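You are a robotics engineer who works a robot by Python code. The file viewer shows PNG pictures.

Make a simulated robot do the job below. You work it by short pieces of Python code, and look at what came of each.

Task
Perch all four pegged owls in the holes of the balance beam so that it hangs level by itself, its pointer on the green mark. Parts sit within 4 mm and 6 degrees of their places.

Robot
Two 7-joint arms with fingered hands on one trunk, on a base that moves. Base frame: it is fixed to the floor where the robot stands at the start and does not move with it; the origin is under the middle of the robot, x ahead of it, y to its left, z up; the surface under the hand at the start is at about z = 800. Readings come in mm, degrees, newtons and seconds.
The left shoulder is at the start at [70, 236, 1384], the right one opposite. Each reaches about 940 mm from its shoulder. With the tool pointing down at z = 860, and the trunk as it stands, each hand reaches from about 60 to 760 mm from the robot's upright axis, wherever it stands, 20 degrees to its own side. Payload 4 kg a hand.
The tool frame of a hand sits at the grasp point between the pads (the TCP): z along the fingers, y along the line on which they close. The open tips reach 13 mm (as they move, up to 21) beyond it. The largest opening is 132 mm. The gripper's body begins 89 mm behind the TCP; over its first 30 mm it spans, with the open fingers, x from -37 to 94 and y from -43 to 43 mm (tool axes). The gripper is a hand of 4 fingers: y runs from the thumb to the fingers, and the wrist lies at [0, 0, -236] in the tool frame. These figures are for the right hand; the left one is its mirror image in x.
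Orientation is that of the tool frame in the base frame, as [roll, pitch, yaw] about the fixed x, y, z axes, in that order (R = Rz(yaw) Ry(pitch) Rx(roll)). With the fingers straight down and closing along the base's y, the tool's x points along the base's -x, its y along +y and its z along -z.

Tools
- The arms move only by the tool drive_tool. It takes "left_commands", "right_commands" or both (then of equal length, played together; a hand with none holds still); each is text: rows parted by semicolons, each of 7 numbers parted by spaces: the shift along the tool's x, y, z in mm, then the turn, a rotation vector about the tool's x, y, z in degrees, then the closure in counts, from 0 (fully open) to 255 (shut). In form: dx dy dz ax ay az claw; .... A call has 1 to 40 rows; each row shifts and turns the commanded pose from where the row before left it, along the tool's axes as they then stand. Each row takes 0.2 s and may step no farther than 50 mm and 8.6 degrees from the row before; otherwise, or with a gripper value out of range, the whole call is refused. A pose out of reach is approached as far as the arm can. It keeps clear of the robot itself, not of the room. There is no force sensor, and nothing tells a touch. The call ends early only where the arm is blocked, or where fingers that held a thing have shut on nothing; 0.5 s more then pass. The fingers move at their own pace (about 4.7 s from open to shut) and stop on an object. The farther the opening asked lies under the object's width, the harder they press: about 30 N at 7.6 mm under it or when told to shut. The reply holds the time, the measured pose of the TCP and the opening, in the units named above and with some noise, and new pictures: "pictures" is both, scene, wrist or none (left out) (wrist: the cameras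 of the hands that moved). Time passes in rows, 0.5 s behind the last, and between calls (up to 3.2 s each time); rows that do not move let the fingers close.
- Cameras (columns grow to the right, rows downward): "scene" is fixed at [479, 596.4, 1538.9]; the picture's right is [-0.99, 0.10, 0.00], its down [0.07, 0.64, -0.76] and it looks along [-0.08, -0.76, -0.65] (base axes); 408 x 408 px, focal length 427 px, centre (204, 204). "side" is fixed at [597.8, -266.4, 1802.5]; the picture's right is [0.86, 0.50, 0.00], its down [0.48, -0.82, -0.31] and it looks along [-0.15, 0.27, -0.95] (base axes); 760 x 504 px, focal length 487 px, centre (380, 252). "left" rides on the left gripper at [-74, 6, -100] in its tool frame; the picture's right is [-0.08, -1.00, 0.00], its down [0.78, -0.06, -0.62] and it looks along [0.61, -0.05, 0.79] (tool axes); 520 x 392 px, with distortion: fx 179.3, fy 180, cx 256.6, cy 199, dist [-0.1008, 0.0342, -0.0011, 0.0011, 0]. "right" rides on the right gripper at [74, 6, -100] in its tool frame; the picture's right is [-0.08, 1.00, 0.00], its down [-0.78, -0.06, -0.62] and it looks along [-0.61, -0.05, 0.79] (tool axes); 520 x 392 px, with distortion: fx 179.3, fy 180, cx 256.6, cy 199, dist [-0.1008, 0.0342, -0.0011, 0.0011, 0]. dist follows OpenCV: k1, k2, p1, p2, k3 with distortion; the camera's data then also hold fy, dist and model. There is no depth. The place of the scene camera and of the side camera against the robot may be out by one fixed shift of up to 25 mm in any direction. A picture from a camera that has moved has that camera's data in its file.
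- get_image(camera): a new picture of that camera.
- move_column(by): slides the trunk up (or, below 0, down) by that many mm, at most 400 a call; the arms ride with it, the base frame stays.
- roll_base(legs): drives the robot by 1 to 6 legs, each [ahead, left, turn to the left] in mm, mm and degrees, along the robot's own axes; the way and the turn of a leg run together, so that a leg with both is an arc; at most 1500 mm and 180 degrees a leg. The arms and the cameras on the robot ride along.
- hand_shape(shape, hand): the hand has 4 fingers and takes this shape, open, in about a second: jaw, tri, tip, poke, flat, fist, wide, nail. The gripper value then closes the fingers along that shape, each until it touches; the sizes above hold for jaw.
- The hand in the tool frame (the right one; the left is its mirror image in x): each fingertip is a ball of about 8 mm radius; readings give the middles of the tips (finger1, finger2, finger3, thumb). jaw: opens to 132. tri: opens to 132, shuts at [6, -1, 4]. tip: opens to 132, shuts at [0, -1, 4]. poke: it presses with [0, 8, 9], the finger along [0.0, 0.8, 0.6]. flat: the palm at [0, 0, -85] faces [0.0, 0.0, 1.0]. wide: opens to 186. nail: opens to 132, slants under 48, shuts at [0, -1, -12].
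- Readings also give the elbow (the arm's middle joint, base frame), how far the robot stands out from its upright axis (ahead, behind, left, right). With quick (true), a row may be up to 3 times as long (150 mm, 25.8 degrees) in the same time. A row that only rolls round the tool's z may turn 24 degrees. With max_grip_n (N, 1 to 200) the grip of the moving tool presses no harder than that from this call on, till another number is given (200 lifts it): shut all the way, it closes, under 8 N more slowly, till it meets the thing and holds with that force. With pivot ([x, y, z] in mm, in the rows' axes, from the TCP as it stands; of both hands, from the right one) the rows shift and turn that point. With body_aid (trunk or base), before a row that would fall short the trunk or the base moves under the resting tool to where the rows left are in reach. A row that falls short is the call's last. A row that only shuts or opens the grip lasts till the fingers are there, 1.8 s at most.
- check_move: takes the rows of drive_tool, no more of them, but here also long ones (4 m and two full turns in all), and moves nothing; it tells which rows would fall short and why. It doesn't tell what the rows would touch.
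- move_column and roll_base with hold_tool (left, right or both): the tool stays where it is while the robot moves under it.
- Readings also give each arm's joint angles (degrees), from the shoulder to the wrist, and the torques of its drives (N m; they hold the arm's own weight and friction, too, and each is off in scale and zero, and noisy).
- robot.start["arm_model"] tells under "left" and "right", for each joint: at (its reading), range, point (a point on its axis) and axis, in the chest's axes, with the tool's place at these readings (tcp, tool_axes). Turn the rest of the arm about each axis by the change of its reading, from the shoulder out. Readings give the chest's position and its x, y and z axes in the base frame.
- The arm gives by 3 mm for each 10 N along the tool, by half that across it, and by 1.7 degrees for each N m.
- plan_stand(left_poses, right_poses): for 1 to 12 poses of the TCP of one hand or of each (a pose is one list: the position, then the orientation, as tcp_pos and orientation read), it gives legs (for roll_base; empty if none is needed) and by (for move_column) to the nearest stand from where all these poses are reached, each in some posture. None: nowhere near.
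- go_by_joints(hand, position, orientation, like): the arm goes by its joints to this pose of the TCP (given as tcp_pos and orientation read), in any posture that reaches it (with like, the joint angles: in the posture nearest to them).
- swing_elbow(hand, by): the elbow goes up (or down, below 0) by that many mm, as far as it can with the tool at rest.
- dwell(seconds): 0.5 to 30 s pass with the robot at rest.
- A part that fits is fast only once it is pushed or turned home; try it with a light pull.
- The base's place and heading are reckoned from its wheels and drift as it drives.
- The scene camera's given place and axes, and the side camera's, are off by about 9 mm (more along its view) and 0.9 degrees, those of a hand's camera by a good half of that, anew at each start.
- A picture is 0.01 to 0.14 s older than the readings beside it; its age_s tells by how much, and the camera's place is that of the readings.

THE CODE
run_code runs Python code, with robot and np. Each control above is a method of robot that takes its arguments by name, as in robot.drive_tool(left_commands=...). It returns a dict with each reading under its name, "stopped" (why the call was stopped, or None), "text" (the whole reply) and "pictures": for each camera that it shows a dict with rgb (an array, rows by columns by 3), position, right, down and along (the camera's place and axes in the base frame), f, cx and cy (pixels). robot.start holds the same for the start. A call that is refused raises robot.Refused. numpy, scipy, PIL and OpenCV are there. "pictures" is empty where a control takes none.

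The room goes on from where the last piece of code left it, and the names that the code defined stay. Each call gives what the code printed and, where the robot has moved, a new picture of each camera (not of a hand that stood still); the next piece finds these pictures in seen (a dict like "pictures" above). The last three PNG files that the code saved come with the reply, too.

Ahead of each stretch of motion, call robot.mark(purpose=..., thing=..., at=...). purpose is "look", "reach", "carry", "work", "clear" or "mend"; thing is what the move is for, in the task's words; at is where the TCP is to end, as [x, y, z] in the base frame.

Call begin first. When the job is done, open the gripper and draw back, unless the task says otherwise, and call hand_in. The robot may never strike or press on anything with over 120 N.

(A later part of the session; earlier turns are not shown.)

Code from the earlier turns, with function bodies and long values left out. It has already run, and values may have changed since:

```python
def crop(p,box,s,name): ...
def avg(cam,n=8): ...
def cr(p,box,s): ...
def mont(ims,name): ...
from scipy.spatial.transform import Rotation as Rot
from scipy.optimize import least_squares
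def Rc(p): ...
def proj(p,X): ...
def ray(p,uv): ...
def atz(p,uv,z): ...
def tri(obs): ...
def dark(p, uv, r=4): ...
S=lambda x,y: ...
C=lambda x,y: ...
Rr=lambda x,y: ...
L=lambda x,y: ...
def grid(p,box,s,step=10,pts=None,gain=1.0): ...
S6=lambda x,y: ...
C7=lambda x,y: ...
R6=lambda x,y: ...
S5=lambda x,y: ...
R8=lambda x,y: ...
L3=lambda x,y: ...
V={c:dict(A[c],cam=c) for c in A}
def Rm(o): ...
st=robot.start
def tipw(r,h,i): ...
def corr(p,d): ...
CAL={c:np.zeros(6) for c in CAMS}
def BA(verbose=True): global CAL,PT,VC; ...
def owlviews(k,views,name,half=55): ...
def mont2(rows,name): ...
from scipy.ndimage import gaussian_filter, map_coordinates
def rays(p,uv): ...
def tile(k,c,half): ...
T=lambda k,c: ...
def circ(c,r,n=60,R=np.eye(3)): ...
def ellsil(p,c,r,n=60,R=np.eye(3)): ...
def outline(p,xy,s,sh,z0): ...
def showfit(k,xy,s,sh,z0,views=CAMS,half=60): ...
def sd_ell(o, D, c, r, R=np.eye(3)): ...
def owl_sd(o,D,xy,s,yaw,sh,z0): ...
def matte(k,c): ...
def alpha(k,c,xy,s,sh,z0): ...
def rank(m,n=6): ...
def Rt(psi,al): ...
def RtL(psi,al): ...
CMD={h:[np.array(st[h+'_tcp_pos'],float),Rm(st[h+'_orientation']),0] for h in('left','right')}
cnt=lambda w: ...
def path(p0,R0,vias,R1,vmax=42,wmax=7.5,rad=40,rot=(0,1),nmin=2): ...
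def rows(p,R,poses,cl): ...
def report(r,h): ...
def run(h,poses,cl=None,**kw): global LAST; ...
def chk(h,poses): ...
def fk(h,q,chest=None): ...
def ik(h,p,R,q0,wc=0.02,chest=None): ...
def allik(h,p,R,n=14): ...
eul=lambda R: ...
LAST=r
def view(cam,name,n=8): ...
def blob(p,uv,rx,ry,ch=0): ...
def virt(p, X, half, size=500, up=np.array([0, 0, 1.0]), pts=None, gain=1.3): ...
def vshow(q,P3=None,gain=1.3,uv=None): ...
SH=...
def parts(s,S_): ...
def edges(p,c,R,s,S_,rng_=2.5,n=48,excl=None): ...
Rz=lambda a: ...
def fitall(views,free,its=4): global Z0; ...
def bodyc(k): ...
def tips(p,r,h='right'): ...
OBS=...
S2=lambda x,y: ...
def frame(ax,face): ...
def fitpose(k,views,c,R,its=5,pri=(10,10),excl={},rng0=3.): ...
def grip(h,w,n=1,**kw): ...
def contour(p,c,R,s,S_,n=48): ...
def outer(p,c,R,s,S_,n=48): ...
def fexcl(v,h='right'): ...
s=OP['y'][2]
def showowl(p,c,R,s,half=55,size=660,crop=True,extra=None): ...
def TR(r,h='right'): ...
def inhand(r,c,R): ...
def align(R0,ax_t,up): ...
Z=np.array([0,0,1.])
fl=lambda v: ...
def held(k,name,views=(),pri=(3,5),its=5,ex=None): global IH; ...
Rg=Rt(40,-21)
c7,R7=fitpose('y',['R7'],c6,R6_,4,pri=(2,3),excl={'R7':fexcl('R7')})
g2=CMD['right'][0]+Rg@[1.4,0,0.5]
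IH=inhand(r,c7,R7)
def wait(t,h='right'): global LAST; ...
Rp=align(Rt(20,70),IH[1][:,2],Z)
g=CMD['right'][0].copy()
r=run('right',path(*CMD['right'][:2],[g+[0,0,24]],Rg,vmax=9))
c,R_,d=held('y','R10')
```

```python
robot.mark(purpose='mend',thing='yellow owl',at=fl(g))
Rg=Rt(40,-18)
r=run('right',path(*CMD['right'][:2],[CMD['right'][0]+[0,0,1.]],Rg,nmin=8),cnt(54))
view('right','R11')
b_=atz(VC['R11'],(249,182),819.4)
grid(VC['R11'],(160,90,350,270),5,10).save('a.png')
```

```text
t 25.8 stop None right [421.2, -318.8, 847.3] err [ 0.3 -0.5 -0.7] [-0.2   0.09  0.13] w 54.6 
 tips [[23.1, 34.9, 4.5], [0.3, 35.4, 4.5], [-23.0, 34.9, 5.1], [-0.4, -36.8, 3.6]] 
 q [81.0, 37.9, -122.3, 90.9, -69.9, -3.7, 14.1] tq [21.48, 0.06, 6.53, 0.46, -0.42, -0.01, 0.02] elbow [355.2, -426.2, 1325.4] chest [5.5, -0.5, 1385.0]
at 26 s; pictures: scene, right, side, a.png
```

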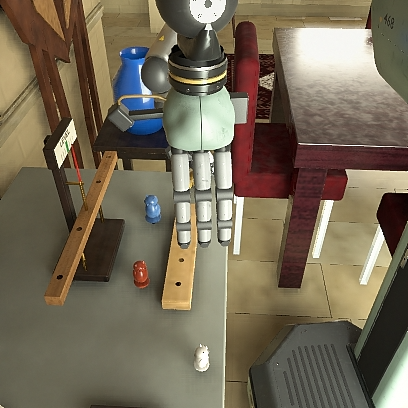

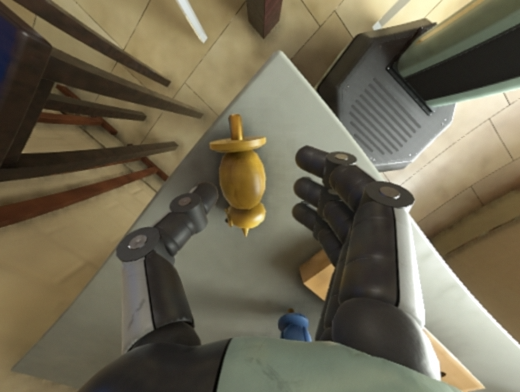

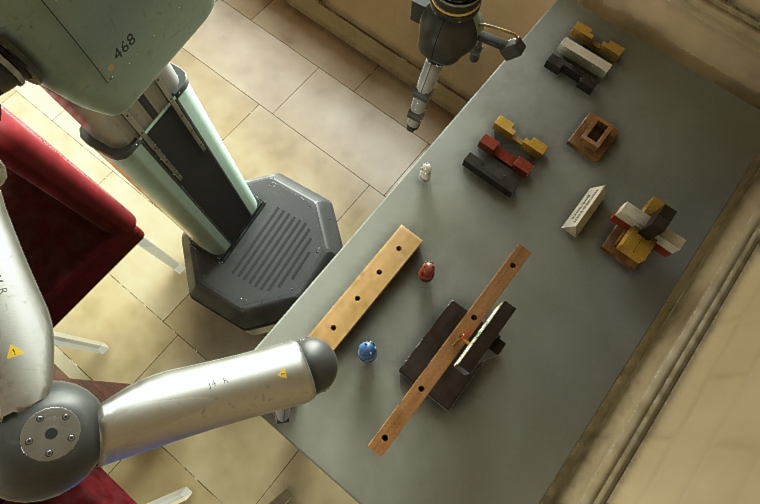

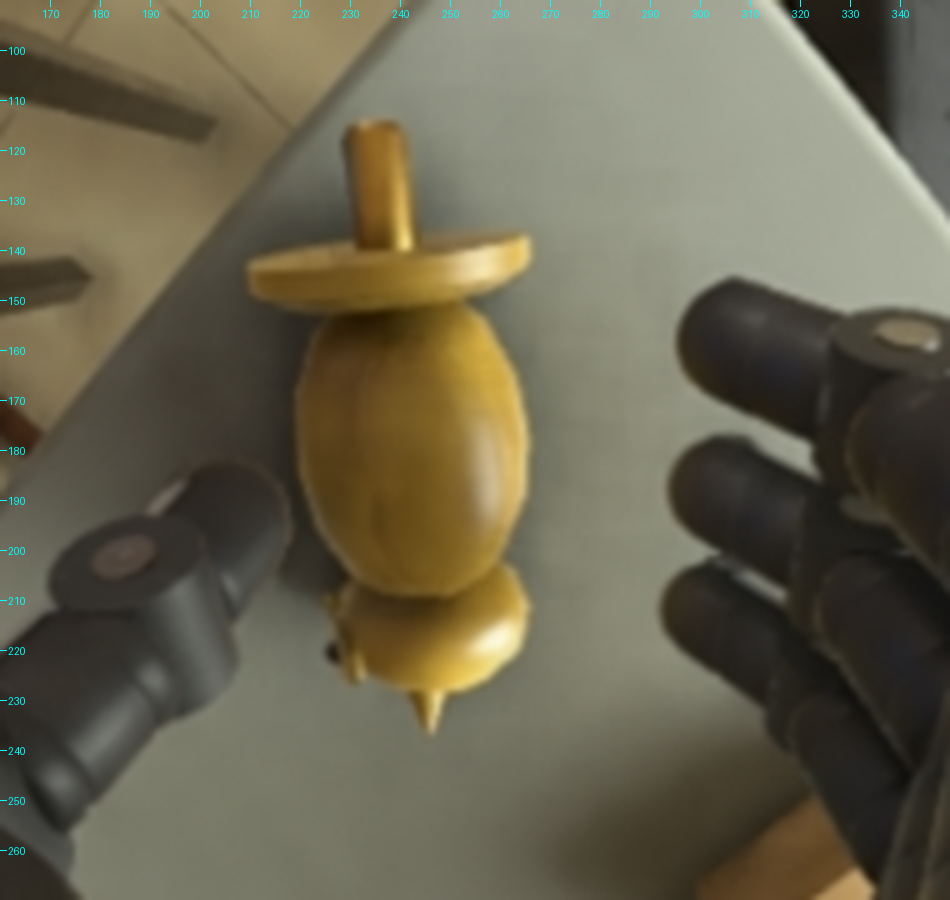

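```python
b_=atz(VC['R11'],(242.3,178),819.6);h_=atz(VC['R11'],(246.5,213),818.2);t_=atz(VC['R11'],(234.5,115),822.2)
R11=frame(h_-t_,np.array([.64,-.76,0.0]));c11=b_-R11[:,2]*31.3
c11,R11=fitpose('y',['R11'],c11,R11,6,pri=(3,3),excl={'R11':fexcl('R11')})
print(c11,np.degrees(np.arctan2(R11[1,2],R11[0,2])),np.abs(view('right','R11b')['rgb']-V['R11']['rgb']).mean())
mont([showowl(VC['R11'],c11,R11,s,60,700,False,tips(VC['R11'],r))],'a.png')
```

```text
fit y d [-0.1  0.4  2.6 -0.5  0.4  0.1] body [ 425.  -329.8  822.2] axis [ 0.747  0.662 -0.06 ] med 0.25 126
[ 401.54393242 -350.51026884  824.11241433] 41.512482300754954 1.7718747955913134
at 26 s; pictures: a.png
```

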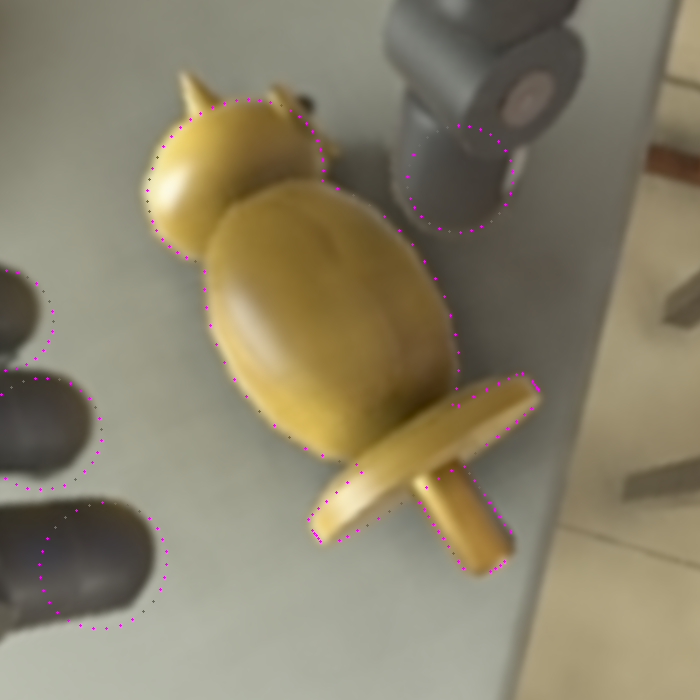

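```python
GT=np.array([0,-0.3,4.2]);by=c11+R11[:,2]*(31.3+2.0);by[2]=815.9
Rg=Rt(41.5,-16);g=by-Rg@GT;print(g,g+Rg@[-23,27,5])
robot.mark(purpose='mend',thing='yellow owl',at=fl(g))
r=run('right',path(*CMD['right'][:2],[g+[0,0,19],g],Rg,vmax=8,rad=10))
IH=inhand(r,c11,R11);c,R_,d=held('y','R12');bt=(IH[0]+IH[1][:,2]*31.3);print('body in tool',bt.round(1),d)
ims=[showowl(VC['R12'],c,R_,s,60,600,False,tips(VC['R12'],r))]
if abs(bt[1])<3 and abs(bt[0])<5.5:
    r=grip('right',0,max_grip_n=200)
    r=wait(1.0)
    c,R_,d=held('y','R13');print('body in tool',(IH[0]+IH[1][:,2]*31.3).round(1),d)
    ims.append(showowl(VC['R13'],c,R_,s,60,600,False,tips(VC['R13'],r)))
mont(ims,'a.png')
```

```text
[ 427.10341044 -327.48692598  819.93729912] [ 424.73914453 -293.52845647  808.79133146]
t 27.4 stop None right [426.6, -327.4, 820.5] err [-0.5  0.1  0.6] [0.07 0.06 0.07] w 54.6 
 tips [[23.1, 34.9, 4.5], [0.3, 35.4, 4.5], [-23.0, 34.9, 5.1], [-0.4, -36.8, 3.6]] 
 q [78.3, 38.4, -123.0, 87.5, -65.2, -5.3, 9.2] tq [19.44, 0.36, 5.98, -0.26, -0.05, -0.07, -0.04] elbow [352.4, -431.5, 1308.0] chest [3.3, 0.4, 1385.0]
in hand: disc [33.8 -0.7  5.9] axis [-0.976 -0.001 -0.218] tip [51.2 -0.6  9.8]
fit y d [ 0.7 -0.6 -2.2 -0.3 -0.6  0.3] body [ 425.7 -330.3  820. ] axis [ 0.745  0.665 -0.055] med 0.3 129
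in hand: disc [33.  -1.7  8.1] axis [-0.975  0.003 -0.222] tip [50.4 -1.7 12.1]
body in tool [ 2.5 -1.6  1.2] 2.559210094046486
t 31.0 stop None right [427.6, -326.3, 820.8] err [0.5 1.2 0.9] [0.07 0.06 0.17] w 30.8 
 tips [[23.3, 18.8, 5.2], [0.5, 23.5, 3.9], [-23.2, 17.3, 5.1], [-0.1, -25.6, 2.3]] 
 q [78.3, 38.4, -123.0, 87.6, -65.2, -5.2, 9.2] tq [19.68, 0.17, 5.42, -0.54, -0.53, -0.44, 0.05] elbow [352.4, -431.5, 1308.0] chest [3.6, 0.5, 1384.8]
t 32.0 stop None right [427.6, -326.3, 820.8] err [0.5 1.2 0.9] [0.07 0.06 0.07] w 30.8 
 tips [[23.3, 18.8, 5.2], [0.5, 23.5, 3.9], [-23.2, 17.3, 5.1], [-0.1, -25.6, 2.3]] 
 q [78.3, 38.3, -123.0, 87.6, -65.2, -5.3, 9.3] tq [20.04, 0.7, 5.24, -0.36, -0.44, -0.35, 0.01] elbow [352.4, -431.5, 1308.0] chest [3.6, 0.6, 1384.9]
fit y d [-2.3 -1.1 -0.7 -0.4 -0.2 -0.5] body [ 424.4 -330.3  819.6] axis [ 0.751  0.658 -0.057] med 0.21 95
in hand: disc [35.1 -0.7  9.4] axis [-0.975 -0.006 -0.22 ] tip [52.6 -0.6 13.3]
body in tool [ 4.6 -0.9  2.5] 2.658773421021572
at 32 s; pictures: scene, right, side, a.png
```

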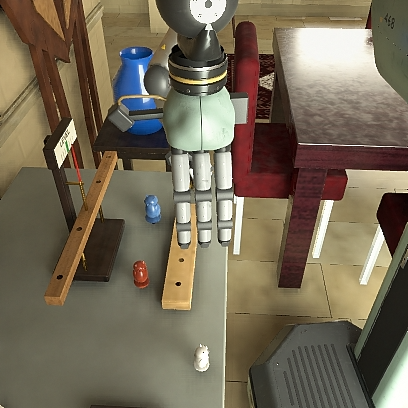

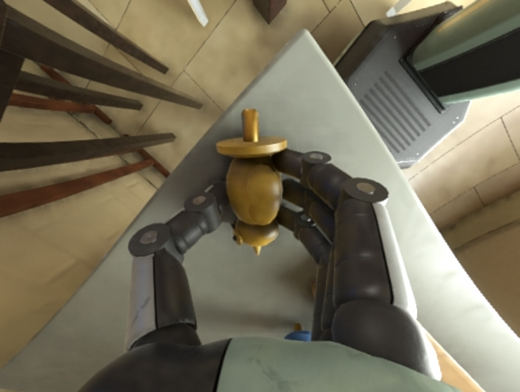

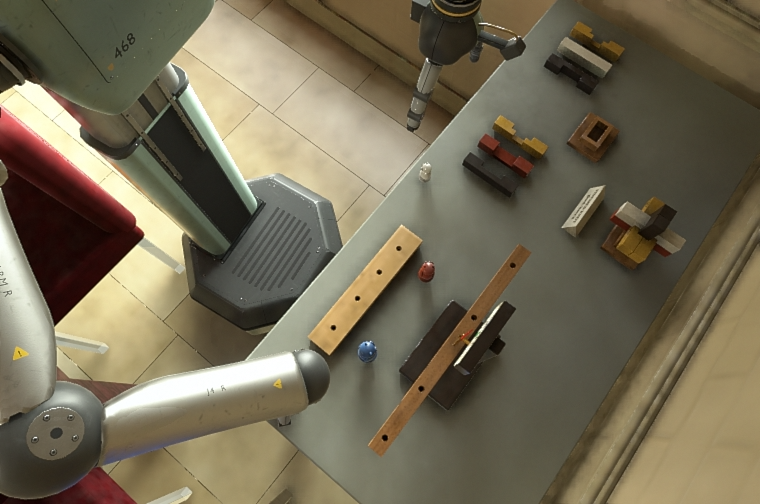

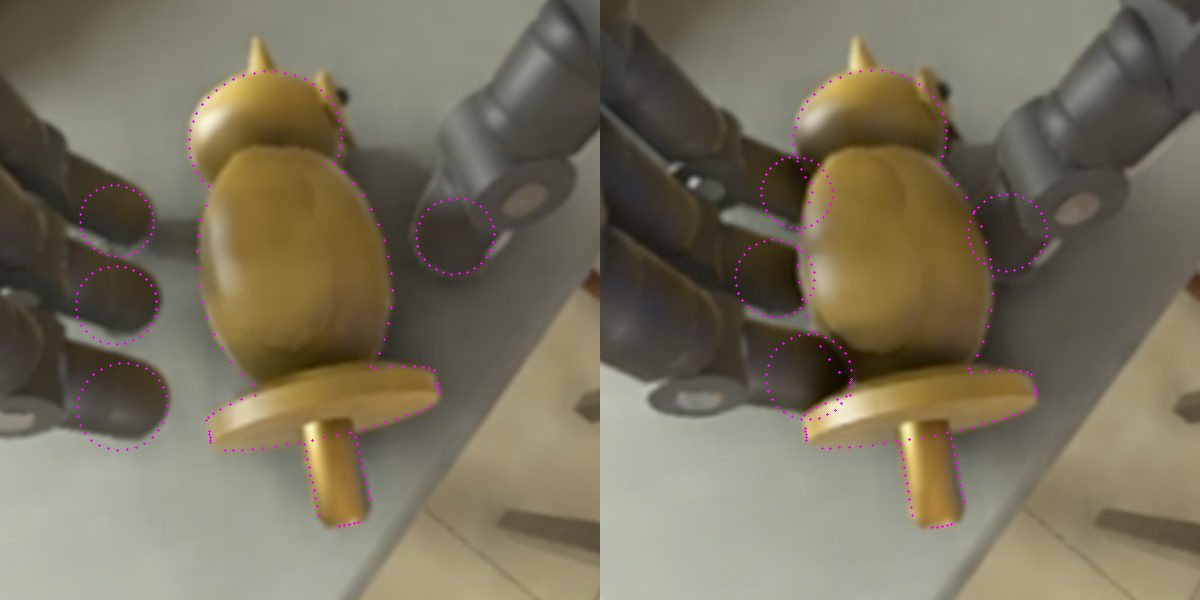

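```python
Rp=align(Rt(30,77),IH[1][:,2],Z)
robot.mark(purpose='carry',thing='yellow owl',at=fl(PT['b3']-Rp@IH[0]))
g=CMD['right'][0].copy()
r=run('right',path(*CMD['right'][:2],[g+[0,2,12]],Rg,vmax=5))
c,R_,d=held('y','R14');print('body in tool',(IH[0]+IH[1][:,2]*31.3).round(1),d)
mont([grid(V[v],(180,90,340,270),4,10) for v in('R13','R14')],'a.png')
```

```text
t 33.3 stop None right [426.7, -326.3, 832.6] err [-0.4 -0.8  0.7] [-0.21 -0.05  0.16] w 30.2 
 tips [[23.3, 18.8, 5.2], [0.5, 23.5, 3.9], [-23.2, 17.3, 5.1], [-0.1, -25.6, 2.3]] 
 q [79.5, 39.0, -122.5, 89.5, -66.7, -5.4, 10.3] tq [21.76, 0.36, 6.89, 0.53, -0.68, 0.1, 0.0] elbow [347.5, -435.8, 1315.2] chest [5.3, 0.5, 1383.7]
fit y d [-0.2  0.8  0.7  0.1 -8.3 -0. ] body [ 423.3 -329.5  832.1] axis [0.751 0.659 0.051] med 0.31 96
in hand: disc [34.   0.1 12. ] axis [-0.945 -0.007 -0.326] tip [51.   0.2 17.8]
body in tool [ 4.5 -0.1  1.8] 2.8924997448383527
at 33 s; pictures: scene, right, side, a.png
```

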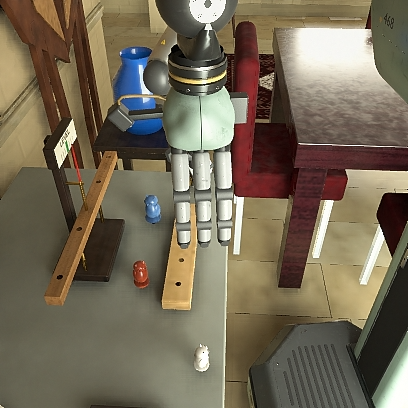

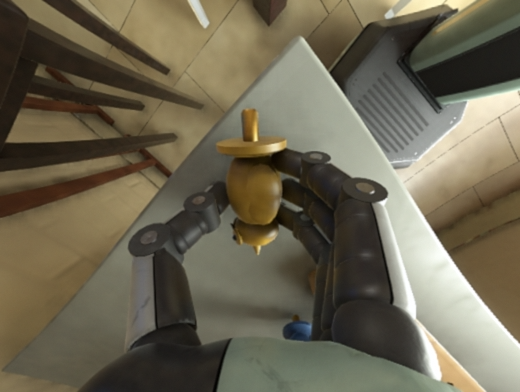

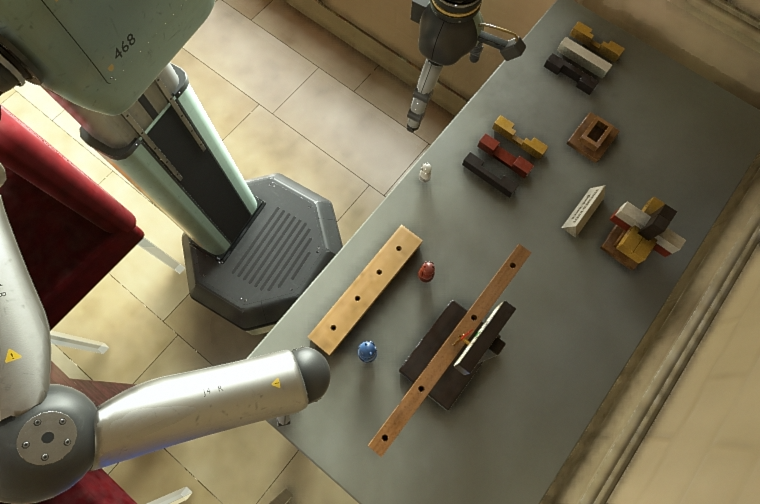

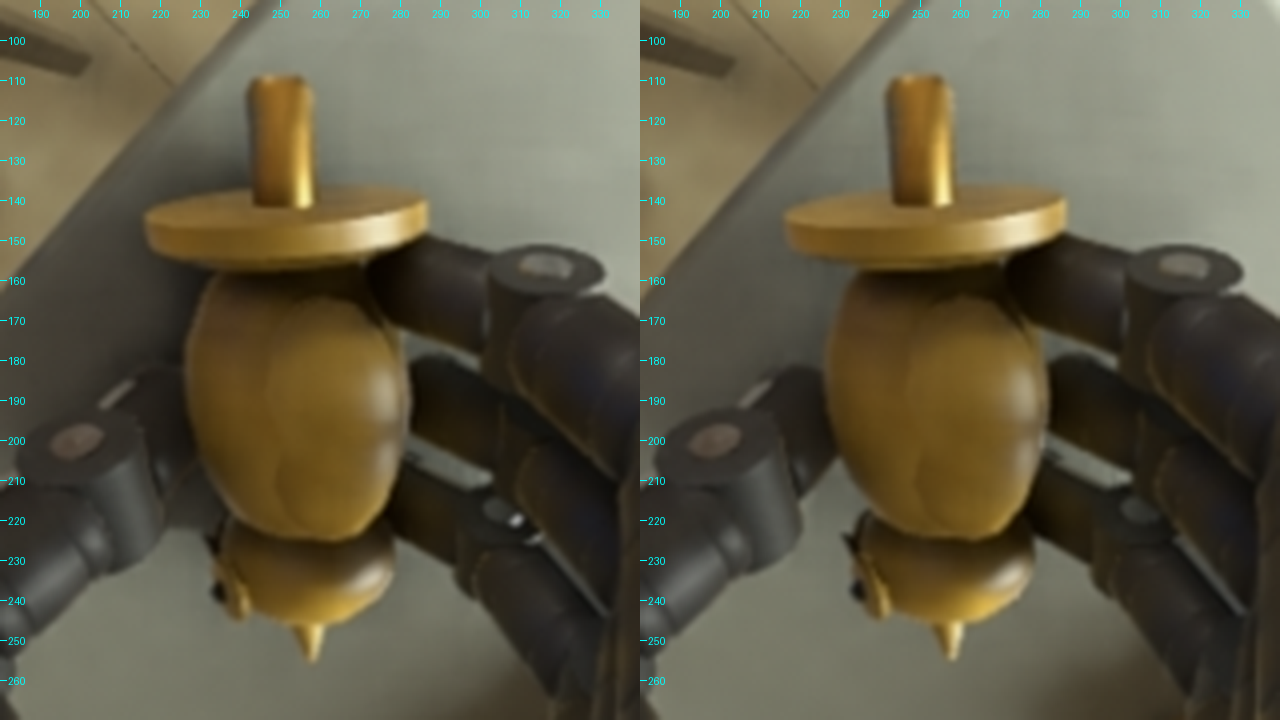

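```python
def outer(p,c,R,s,S_,n=48):
    Cn=contour(p,c,R,s,S_,n);o=np.array(p['position']);D=Cn.reshape(-1,3)-o;D/=np.linalg.norm(D,axis=1)[:,None]
    E=[(np.zeros(3),[S_['rd']*s]*2+[.01]),(np.array([0,0,S_['td']]),[S_['rd']*s]*2+[.01])]+parts(s,S_)
    sd=np.array([sd_ell(o,D,c+R@cc,r,R) for cc,r in E]).reshape(len(E),len(Cn),n)
    for i in range(len(E)): sd[i,i]=9
    sd[:2,8]=9
    m=sd.min(0)>0.2;a=R[:,2];ho=(o-c)@a;f=(o-c)-a*ho;f/=np.linalg.norm(f);e=np.cross(a,f);rd=S_['rd']*s
    def front(i,cc,r): return (Cn[i]-cc)@f/r
    near=np.linalg.norm(o-c)/p['f']<1.15
    if near and ho<0:
        m[0]=(abs(front(0,c,rd))>.45)&((front(0,c,rd)>0)|(abs((Cn[0]-c)@e)>S_['rp']+2.5));m[1]=front(1,c,rd)>.3
    elif near and ho>S_['td']:
        m[1]=(abs(front(1,c,rd))>.3)&(sd[2:,1].min(0)>1.5);m[0]=front(0,c,rd)>.3
    else:
        m[0]&=front(0,c,rd)*np.sign(ho)>.3;m[1]&=front(1,c,rd)*np.sign(ho-S_['td'])<-.3
    m[7]&=(front(7,c,S_['rp']-S_['ch'])*np.sign(ho+S_['L'])>.8)&(np.arange(n)%2==0)
    for i in(6,8): m[i,[0,n//2-1,n//2,n-1]]=False
    m[6]&=np.arange(n)%2==0;m[8]&=np.arange(n)%5==2
    return Cn,m
for v in('R12','R13','R14'):
    T_,Rr_=TR(V[v]['rd'])
    for b in(8,13,17):
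        Ri=Rot.from_euler('y',19-b,degrees=True).as_matrix()@IH[1];ci=np.array([4.5 if v!='R12' else 2.5,-.8,2])-Ri[:,2]*31.3
        c,R_=fitpose('y',[v],T_+Rr_@ci,Rr_@Ri,5,pri=(3,8),excl={v:fexcl(v)},rng0=2.5);o_=inhand(V[v]['rd'],c,R_)
mont([showowl(VC['R14'],c,R_,s,55,900,False)],'a.png')
```

```text
fit y d [ 0.7 -0.4  0.7  6.6 -0.5  0.1] body [ 425.7 -330.3  819.9] axis [ 0.745  0.664 -0.057] med 0.3 141
in hand: disc [32.9 -1.7  8.2] axis [-0.975  0.002 -0.22 ] tip [50.4 -1.7 12.1]
fit y d [ 0.8 -0.4  0.7  2.8  2.8  0.3] body [ 425.7 -330.3  819.9] axis [ 0.745  0.664 -0.057] med 0.31 141
in hand: disc [32.9 -1.7  8.2] axis [-0.975  0.002 -0.22 ] tip [50.4 -1.7 12.1]
fit y d [ 0.8 -0.4  0.7  0.3  6.   0.5] body [ 425.7 -330.3  820. ] axis [ 0.745  0.664 -0.057] med 0.29 141
in hand: disc [32.9 -1.7  8.2] axis [-0.975  0.002 -0.221] tip [50.4 -1.7 12.1]
fit y d [-0.2 -0.2 -0.3  7.7  1.  -0.6] body [ 424.4 -330.3  819.8] axis [ 0.75   0.658 -0.063] med 0.17 110
in hand: disc [35.2 -0.7  9.1] axis [-0.977 -0.005 -0.214] tip [52.7 -0.6 12.9]
fit y d [-0.1 -0.2 -0.4 -1.  -0.4  0.1] body [ 424.4 -330.3  819.7] axis [ 0.751  0.658 -0.058] med 0.19 111
in hand: disc [35.1 -0.7  9.3] axis [-0.976 -0.006 -0.22 ] tip [52.6 -0.6 13.3]
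fit y d [-0.1 -0.2 -0.4  0.6  6.6  0. ] body [ 424.4 -330.3  819.7] axis [ 0.75   0.658 -0.062] med 0.17 107
in hand: disc [35.2 -0.7  9.2] axis [-0.976 -0.005 -0.216] tip [52.6 -0.6 13. ]
fit y d [ 1.6  1.4 -4.2  4.1 -2.  -1. ] body [ 425.2 -328.7  827.7] axis [ 0.76   0.647 -0.068] med 0.2 89
in hand: disc [31.9 -0.1 12.1] axis [-0.977 -0.022 -0.211] tip [49.4  0.3 15.9]
fit y d [ 0.2  1.6 -0.6  1.  -3.2  0.5] body [ 423.8 -328.5  831.3] axis [0.746 0.666 0.   ] med 0.21 99
in hand: disc [33.3  0.2 11. ] axis [-0.961  0.002 -0.278] tip [50.5  0.2 15.9]
fit y d [-0.3  0.6  0.1  0.1 -2.4 -0. ] body [ 423.3 -329.5  832.1] axis [0.751 0.659 0.048] med 0.26 108
in hand: disc [34.   0.1 11.9] axis [-0.946 -0.007 -0.323] tip [50.9  0.2 17.7]
at 33 s; pictures: a.png
```

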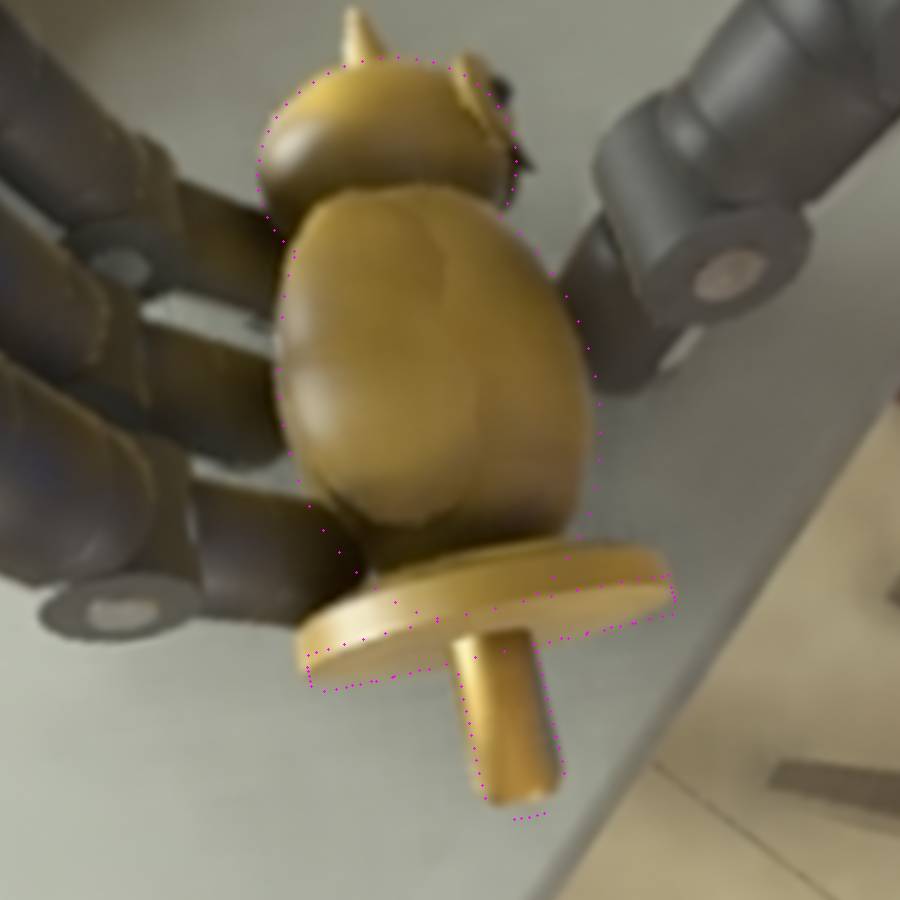

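```python
T0,R0_=TR(st);pc=robot.start['pictures']['right'];CT=(R0_.T@(pc['position']-T0),R0_.T@Rc(pc));print(CT)
def TV(v):
    R_=Rc(V[v])@CT[1].T;return np.array(V[v]['position'])-R_@CT[0],R_
for v in('R1','R2','R3','R4','R12','R13','R14'): print(v,(TV(v)[0]-TR(V[v]['rd'])[0]).round(2))
def inh(v,c,R):
    T_,R_=TV(v);o=(R_.T@(c-T_),R_.T@R);print('in hand: disc',o[0].round(1),'axis',o[1][:,2].round(3),'tip',(o[0]-o[1][:,2]*SH['L']).round(1));return o
def held(k,name,views=(),pri=(3,5),its=5,ex=None,new=True):
    global IH
    if new: view('right',name)
    T_,R_=TV(name);e={name:fexcl(name)}
    for v in views: e[v]=fexcl(v)
    if ex: e.update(ex)
    c,R=fitpose(k,[name]+list(views),T_+R_@IH[0],R_@IH[1],its,pri=pri,excl=e,rng0=2.5);old=IH;IH=inh(name,c,R)
    return c,R,np.linalg.norm(old[0]-IH[0])
IH=(np.array([35.1,-.7,9.3]),frame(np.array([-.976,-.006,-.22]),IH[1][:,0]))
c,R_,d=held('y','R13',new=False);c,R_,d=held('y','R14',new=False)
mont([showowl(VC['R14'],c,R_,s,55,700,False)],'a.png')
Rp=align(Rt(30,77),IH[1][:,2],Z);tp=PT['b3']+Z*(SH['L']+45)-Rp@IH[0];print(tp)
ps=path(*CMD['right'][:2],[g+[15,20,110],tp+[-60,-35,10],tp],Rp,vmax=32,wmax=6.5,rad=70,rot=(.05,.97))
print(len(ps));chk('right',ps+[(tp-Z*63,Rp)])
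for p_,R_ in ps[::2]: print(p_.round(0),[(p_+R_@t).round(0) for t in([94,0,-89],[23,75,-35],IH[0]-IH[1][:,2]*18)])
```

```text
(array([  74.26802395,    5.12932122, -101.27053215]), array([[-0.07876863, -0.78431244, -0.61534502],
       [ 0.99689236, -0.06263126, -0.0477803 ],
       [-0.00106515, -0.61719633,  0.78680846]]))
R1 [ 0.51  0.86 -1.21]
R2 [ 0.45  0.49 -0.91]
R3 [ 0.45  0.83 -3.28]
R4 [-0.6   1.37 -2.02]
R12 [ 0.67  0.63 -1.26]
R13 [-0.54 -0.07 -2.24]
R14 [ 0.21  2.34 -1.66]
fit y d [ 0.5  0.1  2.1 -0.2 -0.4 -0.2] body [ 424.4 -330.3  819.6] axis [ 0.751  0.658 -0.058] med 0.2 108
in hand: disc [35.3 -0.9  7.2] axis [-0.975 -0.009 -0.222] tip [52.7 -0.7 11.2]
fit y d [ 0.1 -0.  -0.6 -0.1 -0.4  0.2] body [ 424.4 -327.9  831.4] axis [ 0.748  0.662 -0.052] med 0.28 101
in hand: disc [35.  -1.1  8. ] axis [-0.974 -0.005 -0.227] tip [52.4 -1.  12. ]
[ 653.39107244 -189.43310906 1023.84465494]
18
every row is in reach
right fingertips at the last pose, as now bent (base frame): [[644.0, -174.0, 937.0], [646.0, -168.0, 960.0], [654.0, -170.0, 982.0], [669.0, -210.0, 960.0]]
[ 428. -324.  839.] [array([ 379., -368.,  950.]), array([ 369., -276.,  879.]), array([ 389., -361.,  842.])]
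[ 434. -317.  877.] [array([ 372., -369.,  978.]), array([ 371., -272.,  914.]), array([ 394., -353.,  872.])]
[ 448. -306.  918.] [array([ 368., -368.,  999.]), array([ 380., -264.,  949.]), array([ 409., -340.,  902.])]
[ 474. -290.  950.] [array([ 381., -359., 1008.]), array([ 402., -249.,  974.]), array([ 439., -320.,  923.])]
[ 507. -272.  975.] [array([ 405., -344., 1006.]), array([ 433., -232.,  990.]), array([ 477., -297.,  938.])]
[ 541. -253.  998.] [array([ 434., -326., 1001.]), array([ 465., -214., 1005.]), array([ 517., -273.,  954.])]
[ 576. -234. 1019.] [array([ 470., -303.,  994.]), array([ 500., -193., 1017.]), array([ 560., -247.,  969.])]
[ 614. -212. 1029.] [array([ 513., -274.,  977.]), array([ 540., -169., 1020.]), array([ 607., -219.,  976.])]
[ 647. -193. 1025.] [array([ 554., -247.,  953.]), array([ 576., -148., 1010.]), array([ 648., -194.,  971.])]
at 33 s; pictures: scene, side, a.png
```

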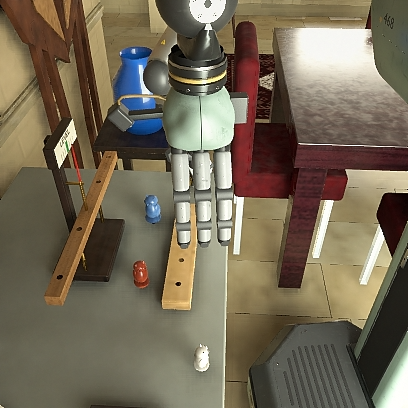

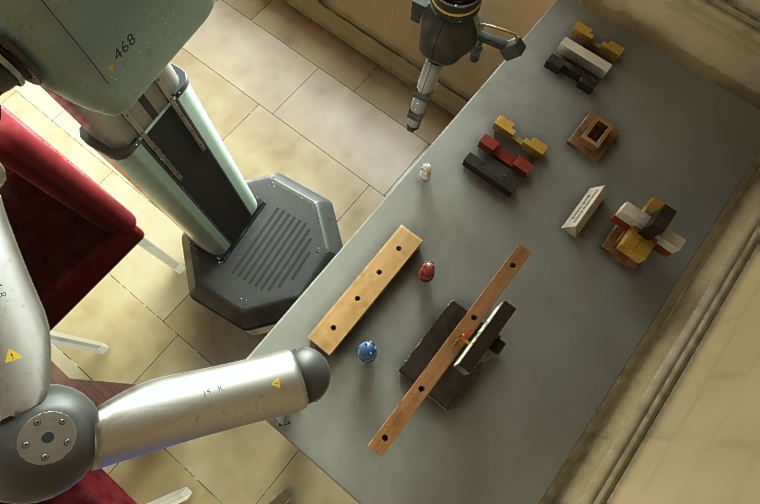

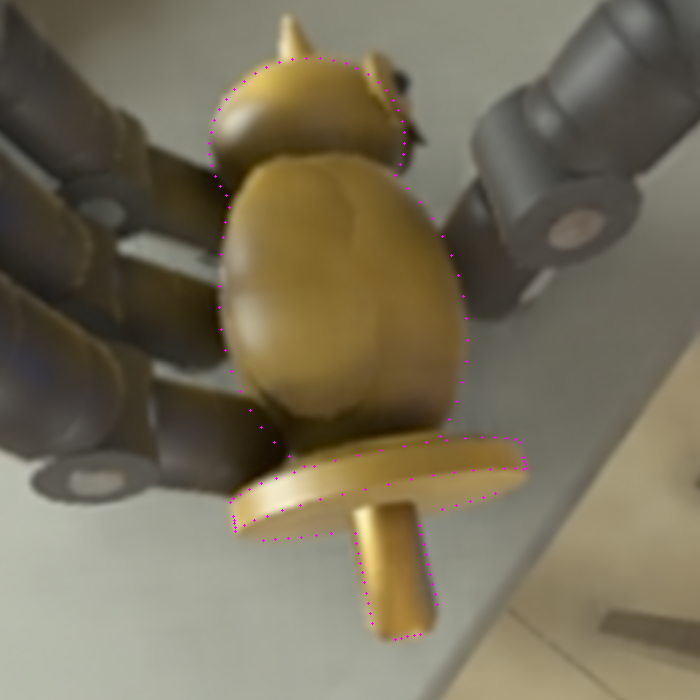

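```python
vs=[v for v in V if V[v]['cam']=='right' and 'rd' in V[v] and not v.endswith('b')]
cts=np.array([TR(V[v]['rd'])[1].T@(V[v]['position']-TR(V[v]['rd'])[0]) for v in vs]);print(cts.mean(0),cts.std(0))
CT=(cts.mean(0),Rot.from_matrix([TR(V[v]['rd'])[1].T@Rc(V[v]) for v in vs]).mean().as_matrix())
IH=(IH[0]+[0,.5,1.2],IH[1]);c,R_,d=held('y','R14',new=False)
Rp=align(Rt(30,77),IH[1][:,2],Z);tp=PT['b3']+Z*(SH['L']+45)-Rp@IH[0]
r=run('right',path(*CMD['right'][:2],[g+[15,20,110],tp+[-60,-35,10],tp],Rp,vmax=30,wmax=6.,rad=70,rot=(.05,.97)))
view('side','S15');view('scene','C15');c,R_,d=held('y','R15');print(TV('R15')[0]-CMD['right'][0],c,R_[:,2])
mont([showowl(VC[v],c,R_,s,110,560,False,circ(PT['b3'],5.3,16)) for v in('R15','S15','C15')],'a.png')
```

```text
[ 73.29095093   5.64895616 -99.99436621] [0.73586207 0.6301164  0.86006216]
fit y d [ 0.6  0.6 -0.3 -0.3 -0.1  0.1] body [ 424.4 -327.9  831.4] axis [ 0.748  0.662 -0.053] med 0.28 102
in hand: disc [34.1 -0.6  9.2] axis [-0.974 -0.004 -0.226] tip [51.5 -0.5 13.2]
t 37.5 stop None right [652.8, -190.8, 1022.6] err [ 0.4 -0.2 -0.6] [0.22 0.08 0.1 ] w 30.2 
 tips [[23.3, 18.8, 5.2], [0.5, 23.5, 3.9], [-23.2, 17.3, 5.1], [-0.1, -25.6, 2.3]] 
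 q [64.0, 57.6, -113.2, 100.6, 33.8, -11.5, -19.4] tq [18.36, 2.89, 9.6, 2.75, 2.46, 0.38, 0.02] elbow [254.6, -513.4, 1279.1] chest [4.4, -0.1, 1384.2]
fit y d [ 0.4  0.1 -0.1  0.2  0.4 -0.1] body [ 655.5 -190.9 1017.4] axis [ 0.01  -0.006  1.   ] med 0.19 113
in hand: disc [34.1 -0.5  9.4] axis [-0.975 -0.01  -0.221] tip [51.6 -0.4 13.4]
[ 1.26657327 -0.39137145 -1.79662597] [ 655.19925871 -190.75488157  986.05316347] [ 0.01027716 -0.0058188   0.99993026]
at 38 s; pictures: scene, right, side, a.png
```

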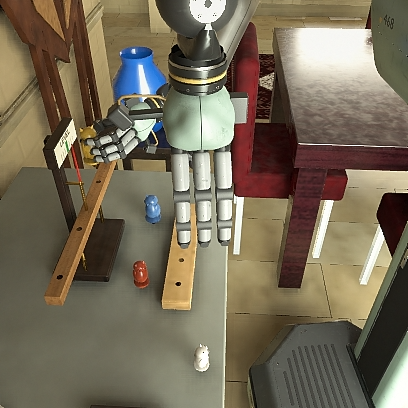

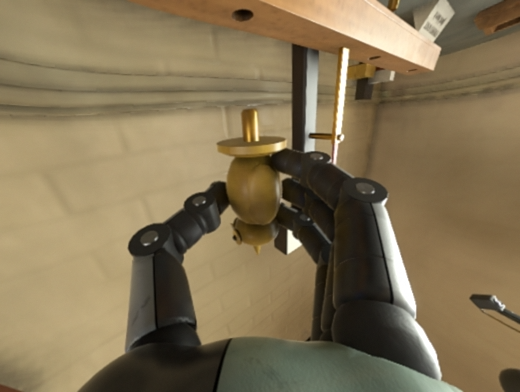

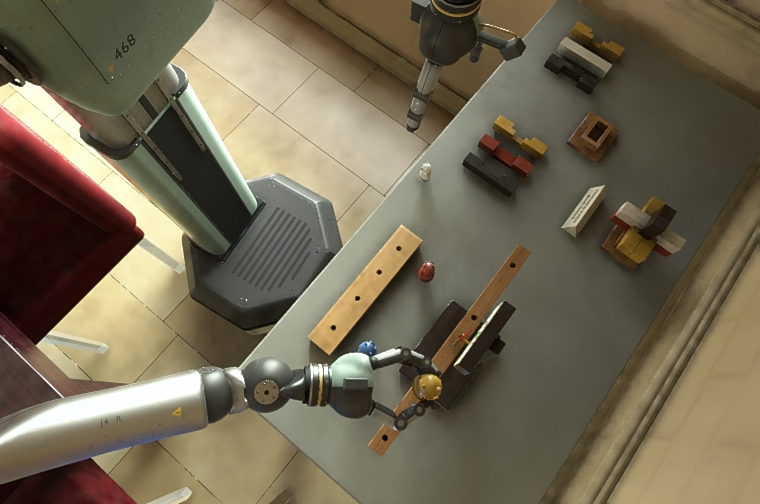

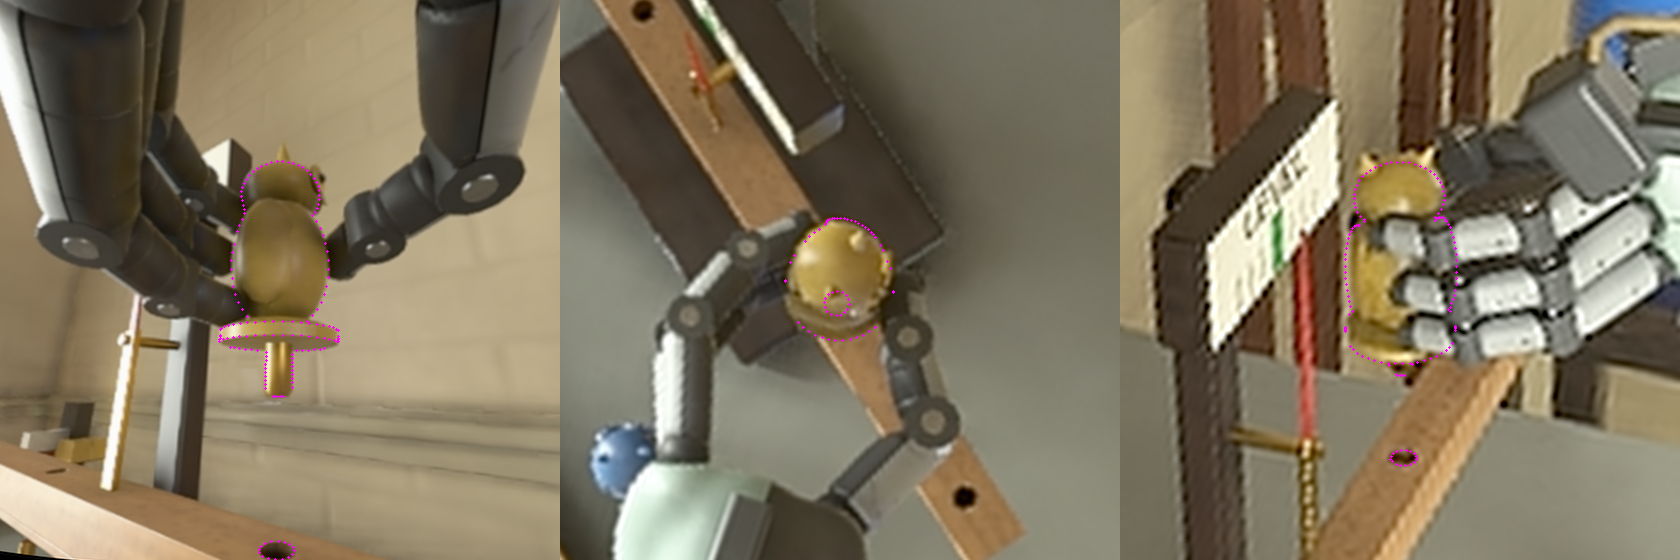

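```python
p=V['R15']
hb3=blob(p,(243,15),14,9);print(hb3,proj(VC['R15'],PT['b3']),atz(VC['R15'],hb3,PT['b3'][2]),PT['b3'])
def holefit(p,c,R=np.eye(3),r0=5.5,rng_=2.5):
    # centre (in the plane through c) and radius from the rim
    x=np.array([0,0,r0]);g_=np.array(p['rgb'],float)[...,0]
    for it in range(4):
        uv=proj(p,circ(c+R@[x[0],x[1],0],x[2],40,R));t=np.roll(uv,-1,0)-np.roll(uv,1,0);N=np.c_[t[:,1],-t[:,0]];N/=np.linalg.norm(N,axis=1)[:,None];N*=np.sign(((uv-uv.mean(0))*N).sum(1))[:,None]
        ts=np.arange(-rng_,rng_+.01,.05);Q=uv[:,None]+N[:,None]*ts[:,None];sm=lambda Q:map_coordinates(g_,[Q[...,1]-.5,Q[...,0]-.5],mode='nearest')
        gr=sm(Q+N[:,None]*.6)-sm(Q-N[:,None]*.6);E=uv+N*ts[gr.argmax(1)][:,None]
        x=least_squares(lambda x:((proj(p,circ(c+R@[x[0],x[1],0],x[2],40,R))-E)*N).sum(1),x,loss='cauchy',f_scale=.4).x
    return c+R@[x[0],x[1],0],x[2]
hc,hr=holefit(VC['R15'],PT['b3']);print(hc,hr)
OBS+=[('b3','R15',tuple(proj(VC['R15'],hc)[0]),.25),('b2','R15',blob(p,(375,58),9,3),.7),('rod','R15',(345.3,48),1.0),('piv','R15',(336.5,137),1.2)]
BA(False);print(CAL['right'].round(2),[(n,PT[n].round(1)) for n in('b1','b2','b3','b4','piv','rod')],[(o[0],(proj(VC['R15'],PT[o[0]])[0]-o[2]).round(1)) for o in OBS if o[1]=='R15'])
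print(VC['R15']['position']-corr(V['R15'],CAL['right'])['position'])
c,R_,d=held('y','R15',new=False);print(c-R_[:,2]*18-PT['b3'])
c,R_,d=held('y','R15',('S15','C15'),new=False);print(c-R_[:,2]*18-PT['b3'])
c_,R__=fitpose('y',['S15','C15'],c,R_,4,pri=(3,.3),excl={v:fexcl(v) for v in('S15','C15')});print(c_-R__[:,2]*18-PT['b3'])
mont([grid(VC['R15'],(200,0,400,160),6,20,pts=proj(VC['R15'],np.r_[circ(PT['b3'],hr,16),circ(PT['b2'],hr,16),[PT['piv'],PT['rod']]]))],'a.png')
```

```text
(np.float64(242.8681548522227), np.float64(15.032825172411743)) [[243.00572166  16.07259526]] [ 653.05992564 -191.10554405  925.04991845] [ 653.88717966 -190.64279506  925.04991845]
[ 653.59168284 -191.08323582  925.04991845] 5.340445412207955
[ 0.04 -0.66  0.57 -0.13  0.25 -0.31] [('b1', array([694.1,  86.5, 925.4])), ('b2', array([676.1, -36.5, 925.2])), ('b3', array([ 653.9, -190.9,  925.1])), ('b4', array([ 639.3, -290.2,  925.2])), ('piv', array([668. , -95.5, 994.7])), ('rod', array([667.5, -94.9, 925.2]))] [('b3', array([ 0., -0.])), ('b2', array([0.2, 0.2])), ('rod', array([-1.1, -0.3])), ('piv', array([-0.9,  0.3]))]
[0.06812294 0.02378332 0.03228447]
fit y d [ 0.3  0.1  0.1  0.1  0.  -0.1] body [ 655.8 -190.9 1017.5] axis [ 0.01  -0.007  1.   ] med 0.2 114
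in hand: disc [34.  -0.6  9.7] axis [-0.975 -0.011 -0.222] tip [51.4 -0.4 13.7]
[ 1.3676031   0.36705457 43.03875013]
fit y d [ 0.  -0.2 -0.   0.2  0.1 -2. ] body [ 655.8 -191.1 1017.5] axis [ 0.011 -0.011  1.   ] med 0.39 205
in hand: disc [34.  -0.6  9.7] axis [-0.975 -0.015 -0.223] tip [51.4 -0.4 13.7]
[ 1.36128696  0.3666408  43.03620249]
fit y d [-0.2 -0.1  0.9  0.  -0.  -0. ] body [ 655.6 -191.2 1018.3] axis [ 0.011 -0.012  1.   ] med 0.51 90
[ 1.16061303  0.27027059 43.89207896]
at 38 s; pictures: a.png
```

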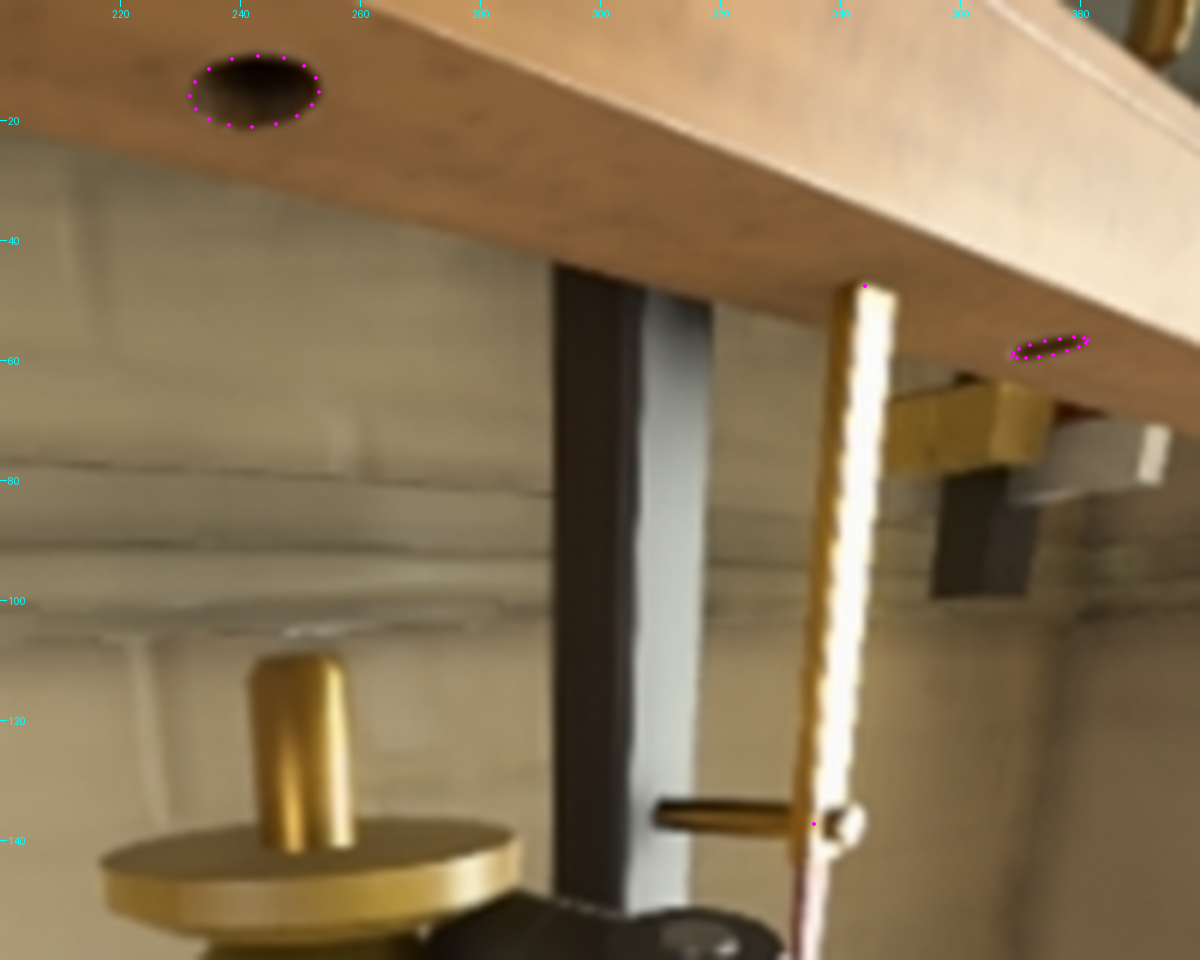

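```python
def goal(c,R,tip,up):
    # commanded pose that takes the measured peg tip to `tip` with its axis along `up`
    Q=align(np.eye(3),R[:,2],up);t0=c-R[:,2]*SH['L'];return tip+Q@(CMD['right'][0]-t0),Q@CMD['right'][1]
tp,Rp=goal(c,R_,PT['b3']+Z*4,Z)
r=run('right',path(*CMD['right'][:2],[tp],Rp,vmax=12))
view('side','S16');view('scene','C16');c,R_,d=held('y','R16');print(c-R_[:,2]*18-PT['b3'],TV('R16')[0]-CMD['right'][0])
c_,R__=fitpose('y',['S16','C16'],c,R_,4,pri=(3,.3),excl={v:fexcl(v) for v in('S16','C16')});print(c_-R__[:,2]*18-PT['b3'])
ext=np.r_[circ(PT['b3'],5.3,16),[PT['piv'],PT['rod'],PT['bLn']]]
mont([showowl(VC[v],c,R_,s,70,560,False,ext) for v in('R16','S16','C16')],'a.png')
grid(VC['R16'],(180,70,450,260),5,20,pts=proj(VC['R16'],ext)).save('b.png')
```

```text
t 39.1 stop None right [650.3, -189.9, 985.0] err [-0.1  0.5  1. ] [-0.15 -0.06  0.04] w 30.2 
 tips [[23.3, 18.8, 5.2], [0.5, 23.5, 3.9], [-23.2, 17.3, 5.1], [-0.1, -25.6, 2.3]] 
 q [60.2, 53.6, -114.7, 94.5, 38.5, -9.8, -20.4] tq [18.45, 3.76, 8.69, 2.43, 2.56, 0.38, -0.07] elbow [260.9, -498.0, 1257.2] chest [5.8, -1.2, 1383.5]
fit y d [ 0.4  0.4  0.  -0.1  0.  -0. ] body [ 653.1 -190.3  979.6] axis [-0.002  0.009  1.   ] med 0.2 112
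in hand: disc [33.9 -0.6 10.1] axis [-0.975 -0.013 -0.221] tip [51.3 -0.3 14. ]
[-0.69050284  0.09764224  5.14073876] [ 0.12382381 -0.19695395 -0.55999039]
fit y d [ 0.4 -0.5 -0.1  0.  -0.   0. ] body [ 653.5 -190.8  979.5] axis [-0.003  0.008  1.   ] med 0.31 92
[-0.28127887 -0.3815015   5.02764299]
at 39 s; pictures: scene, right, side, a.png, b.png
```

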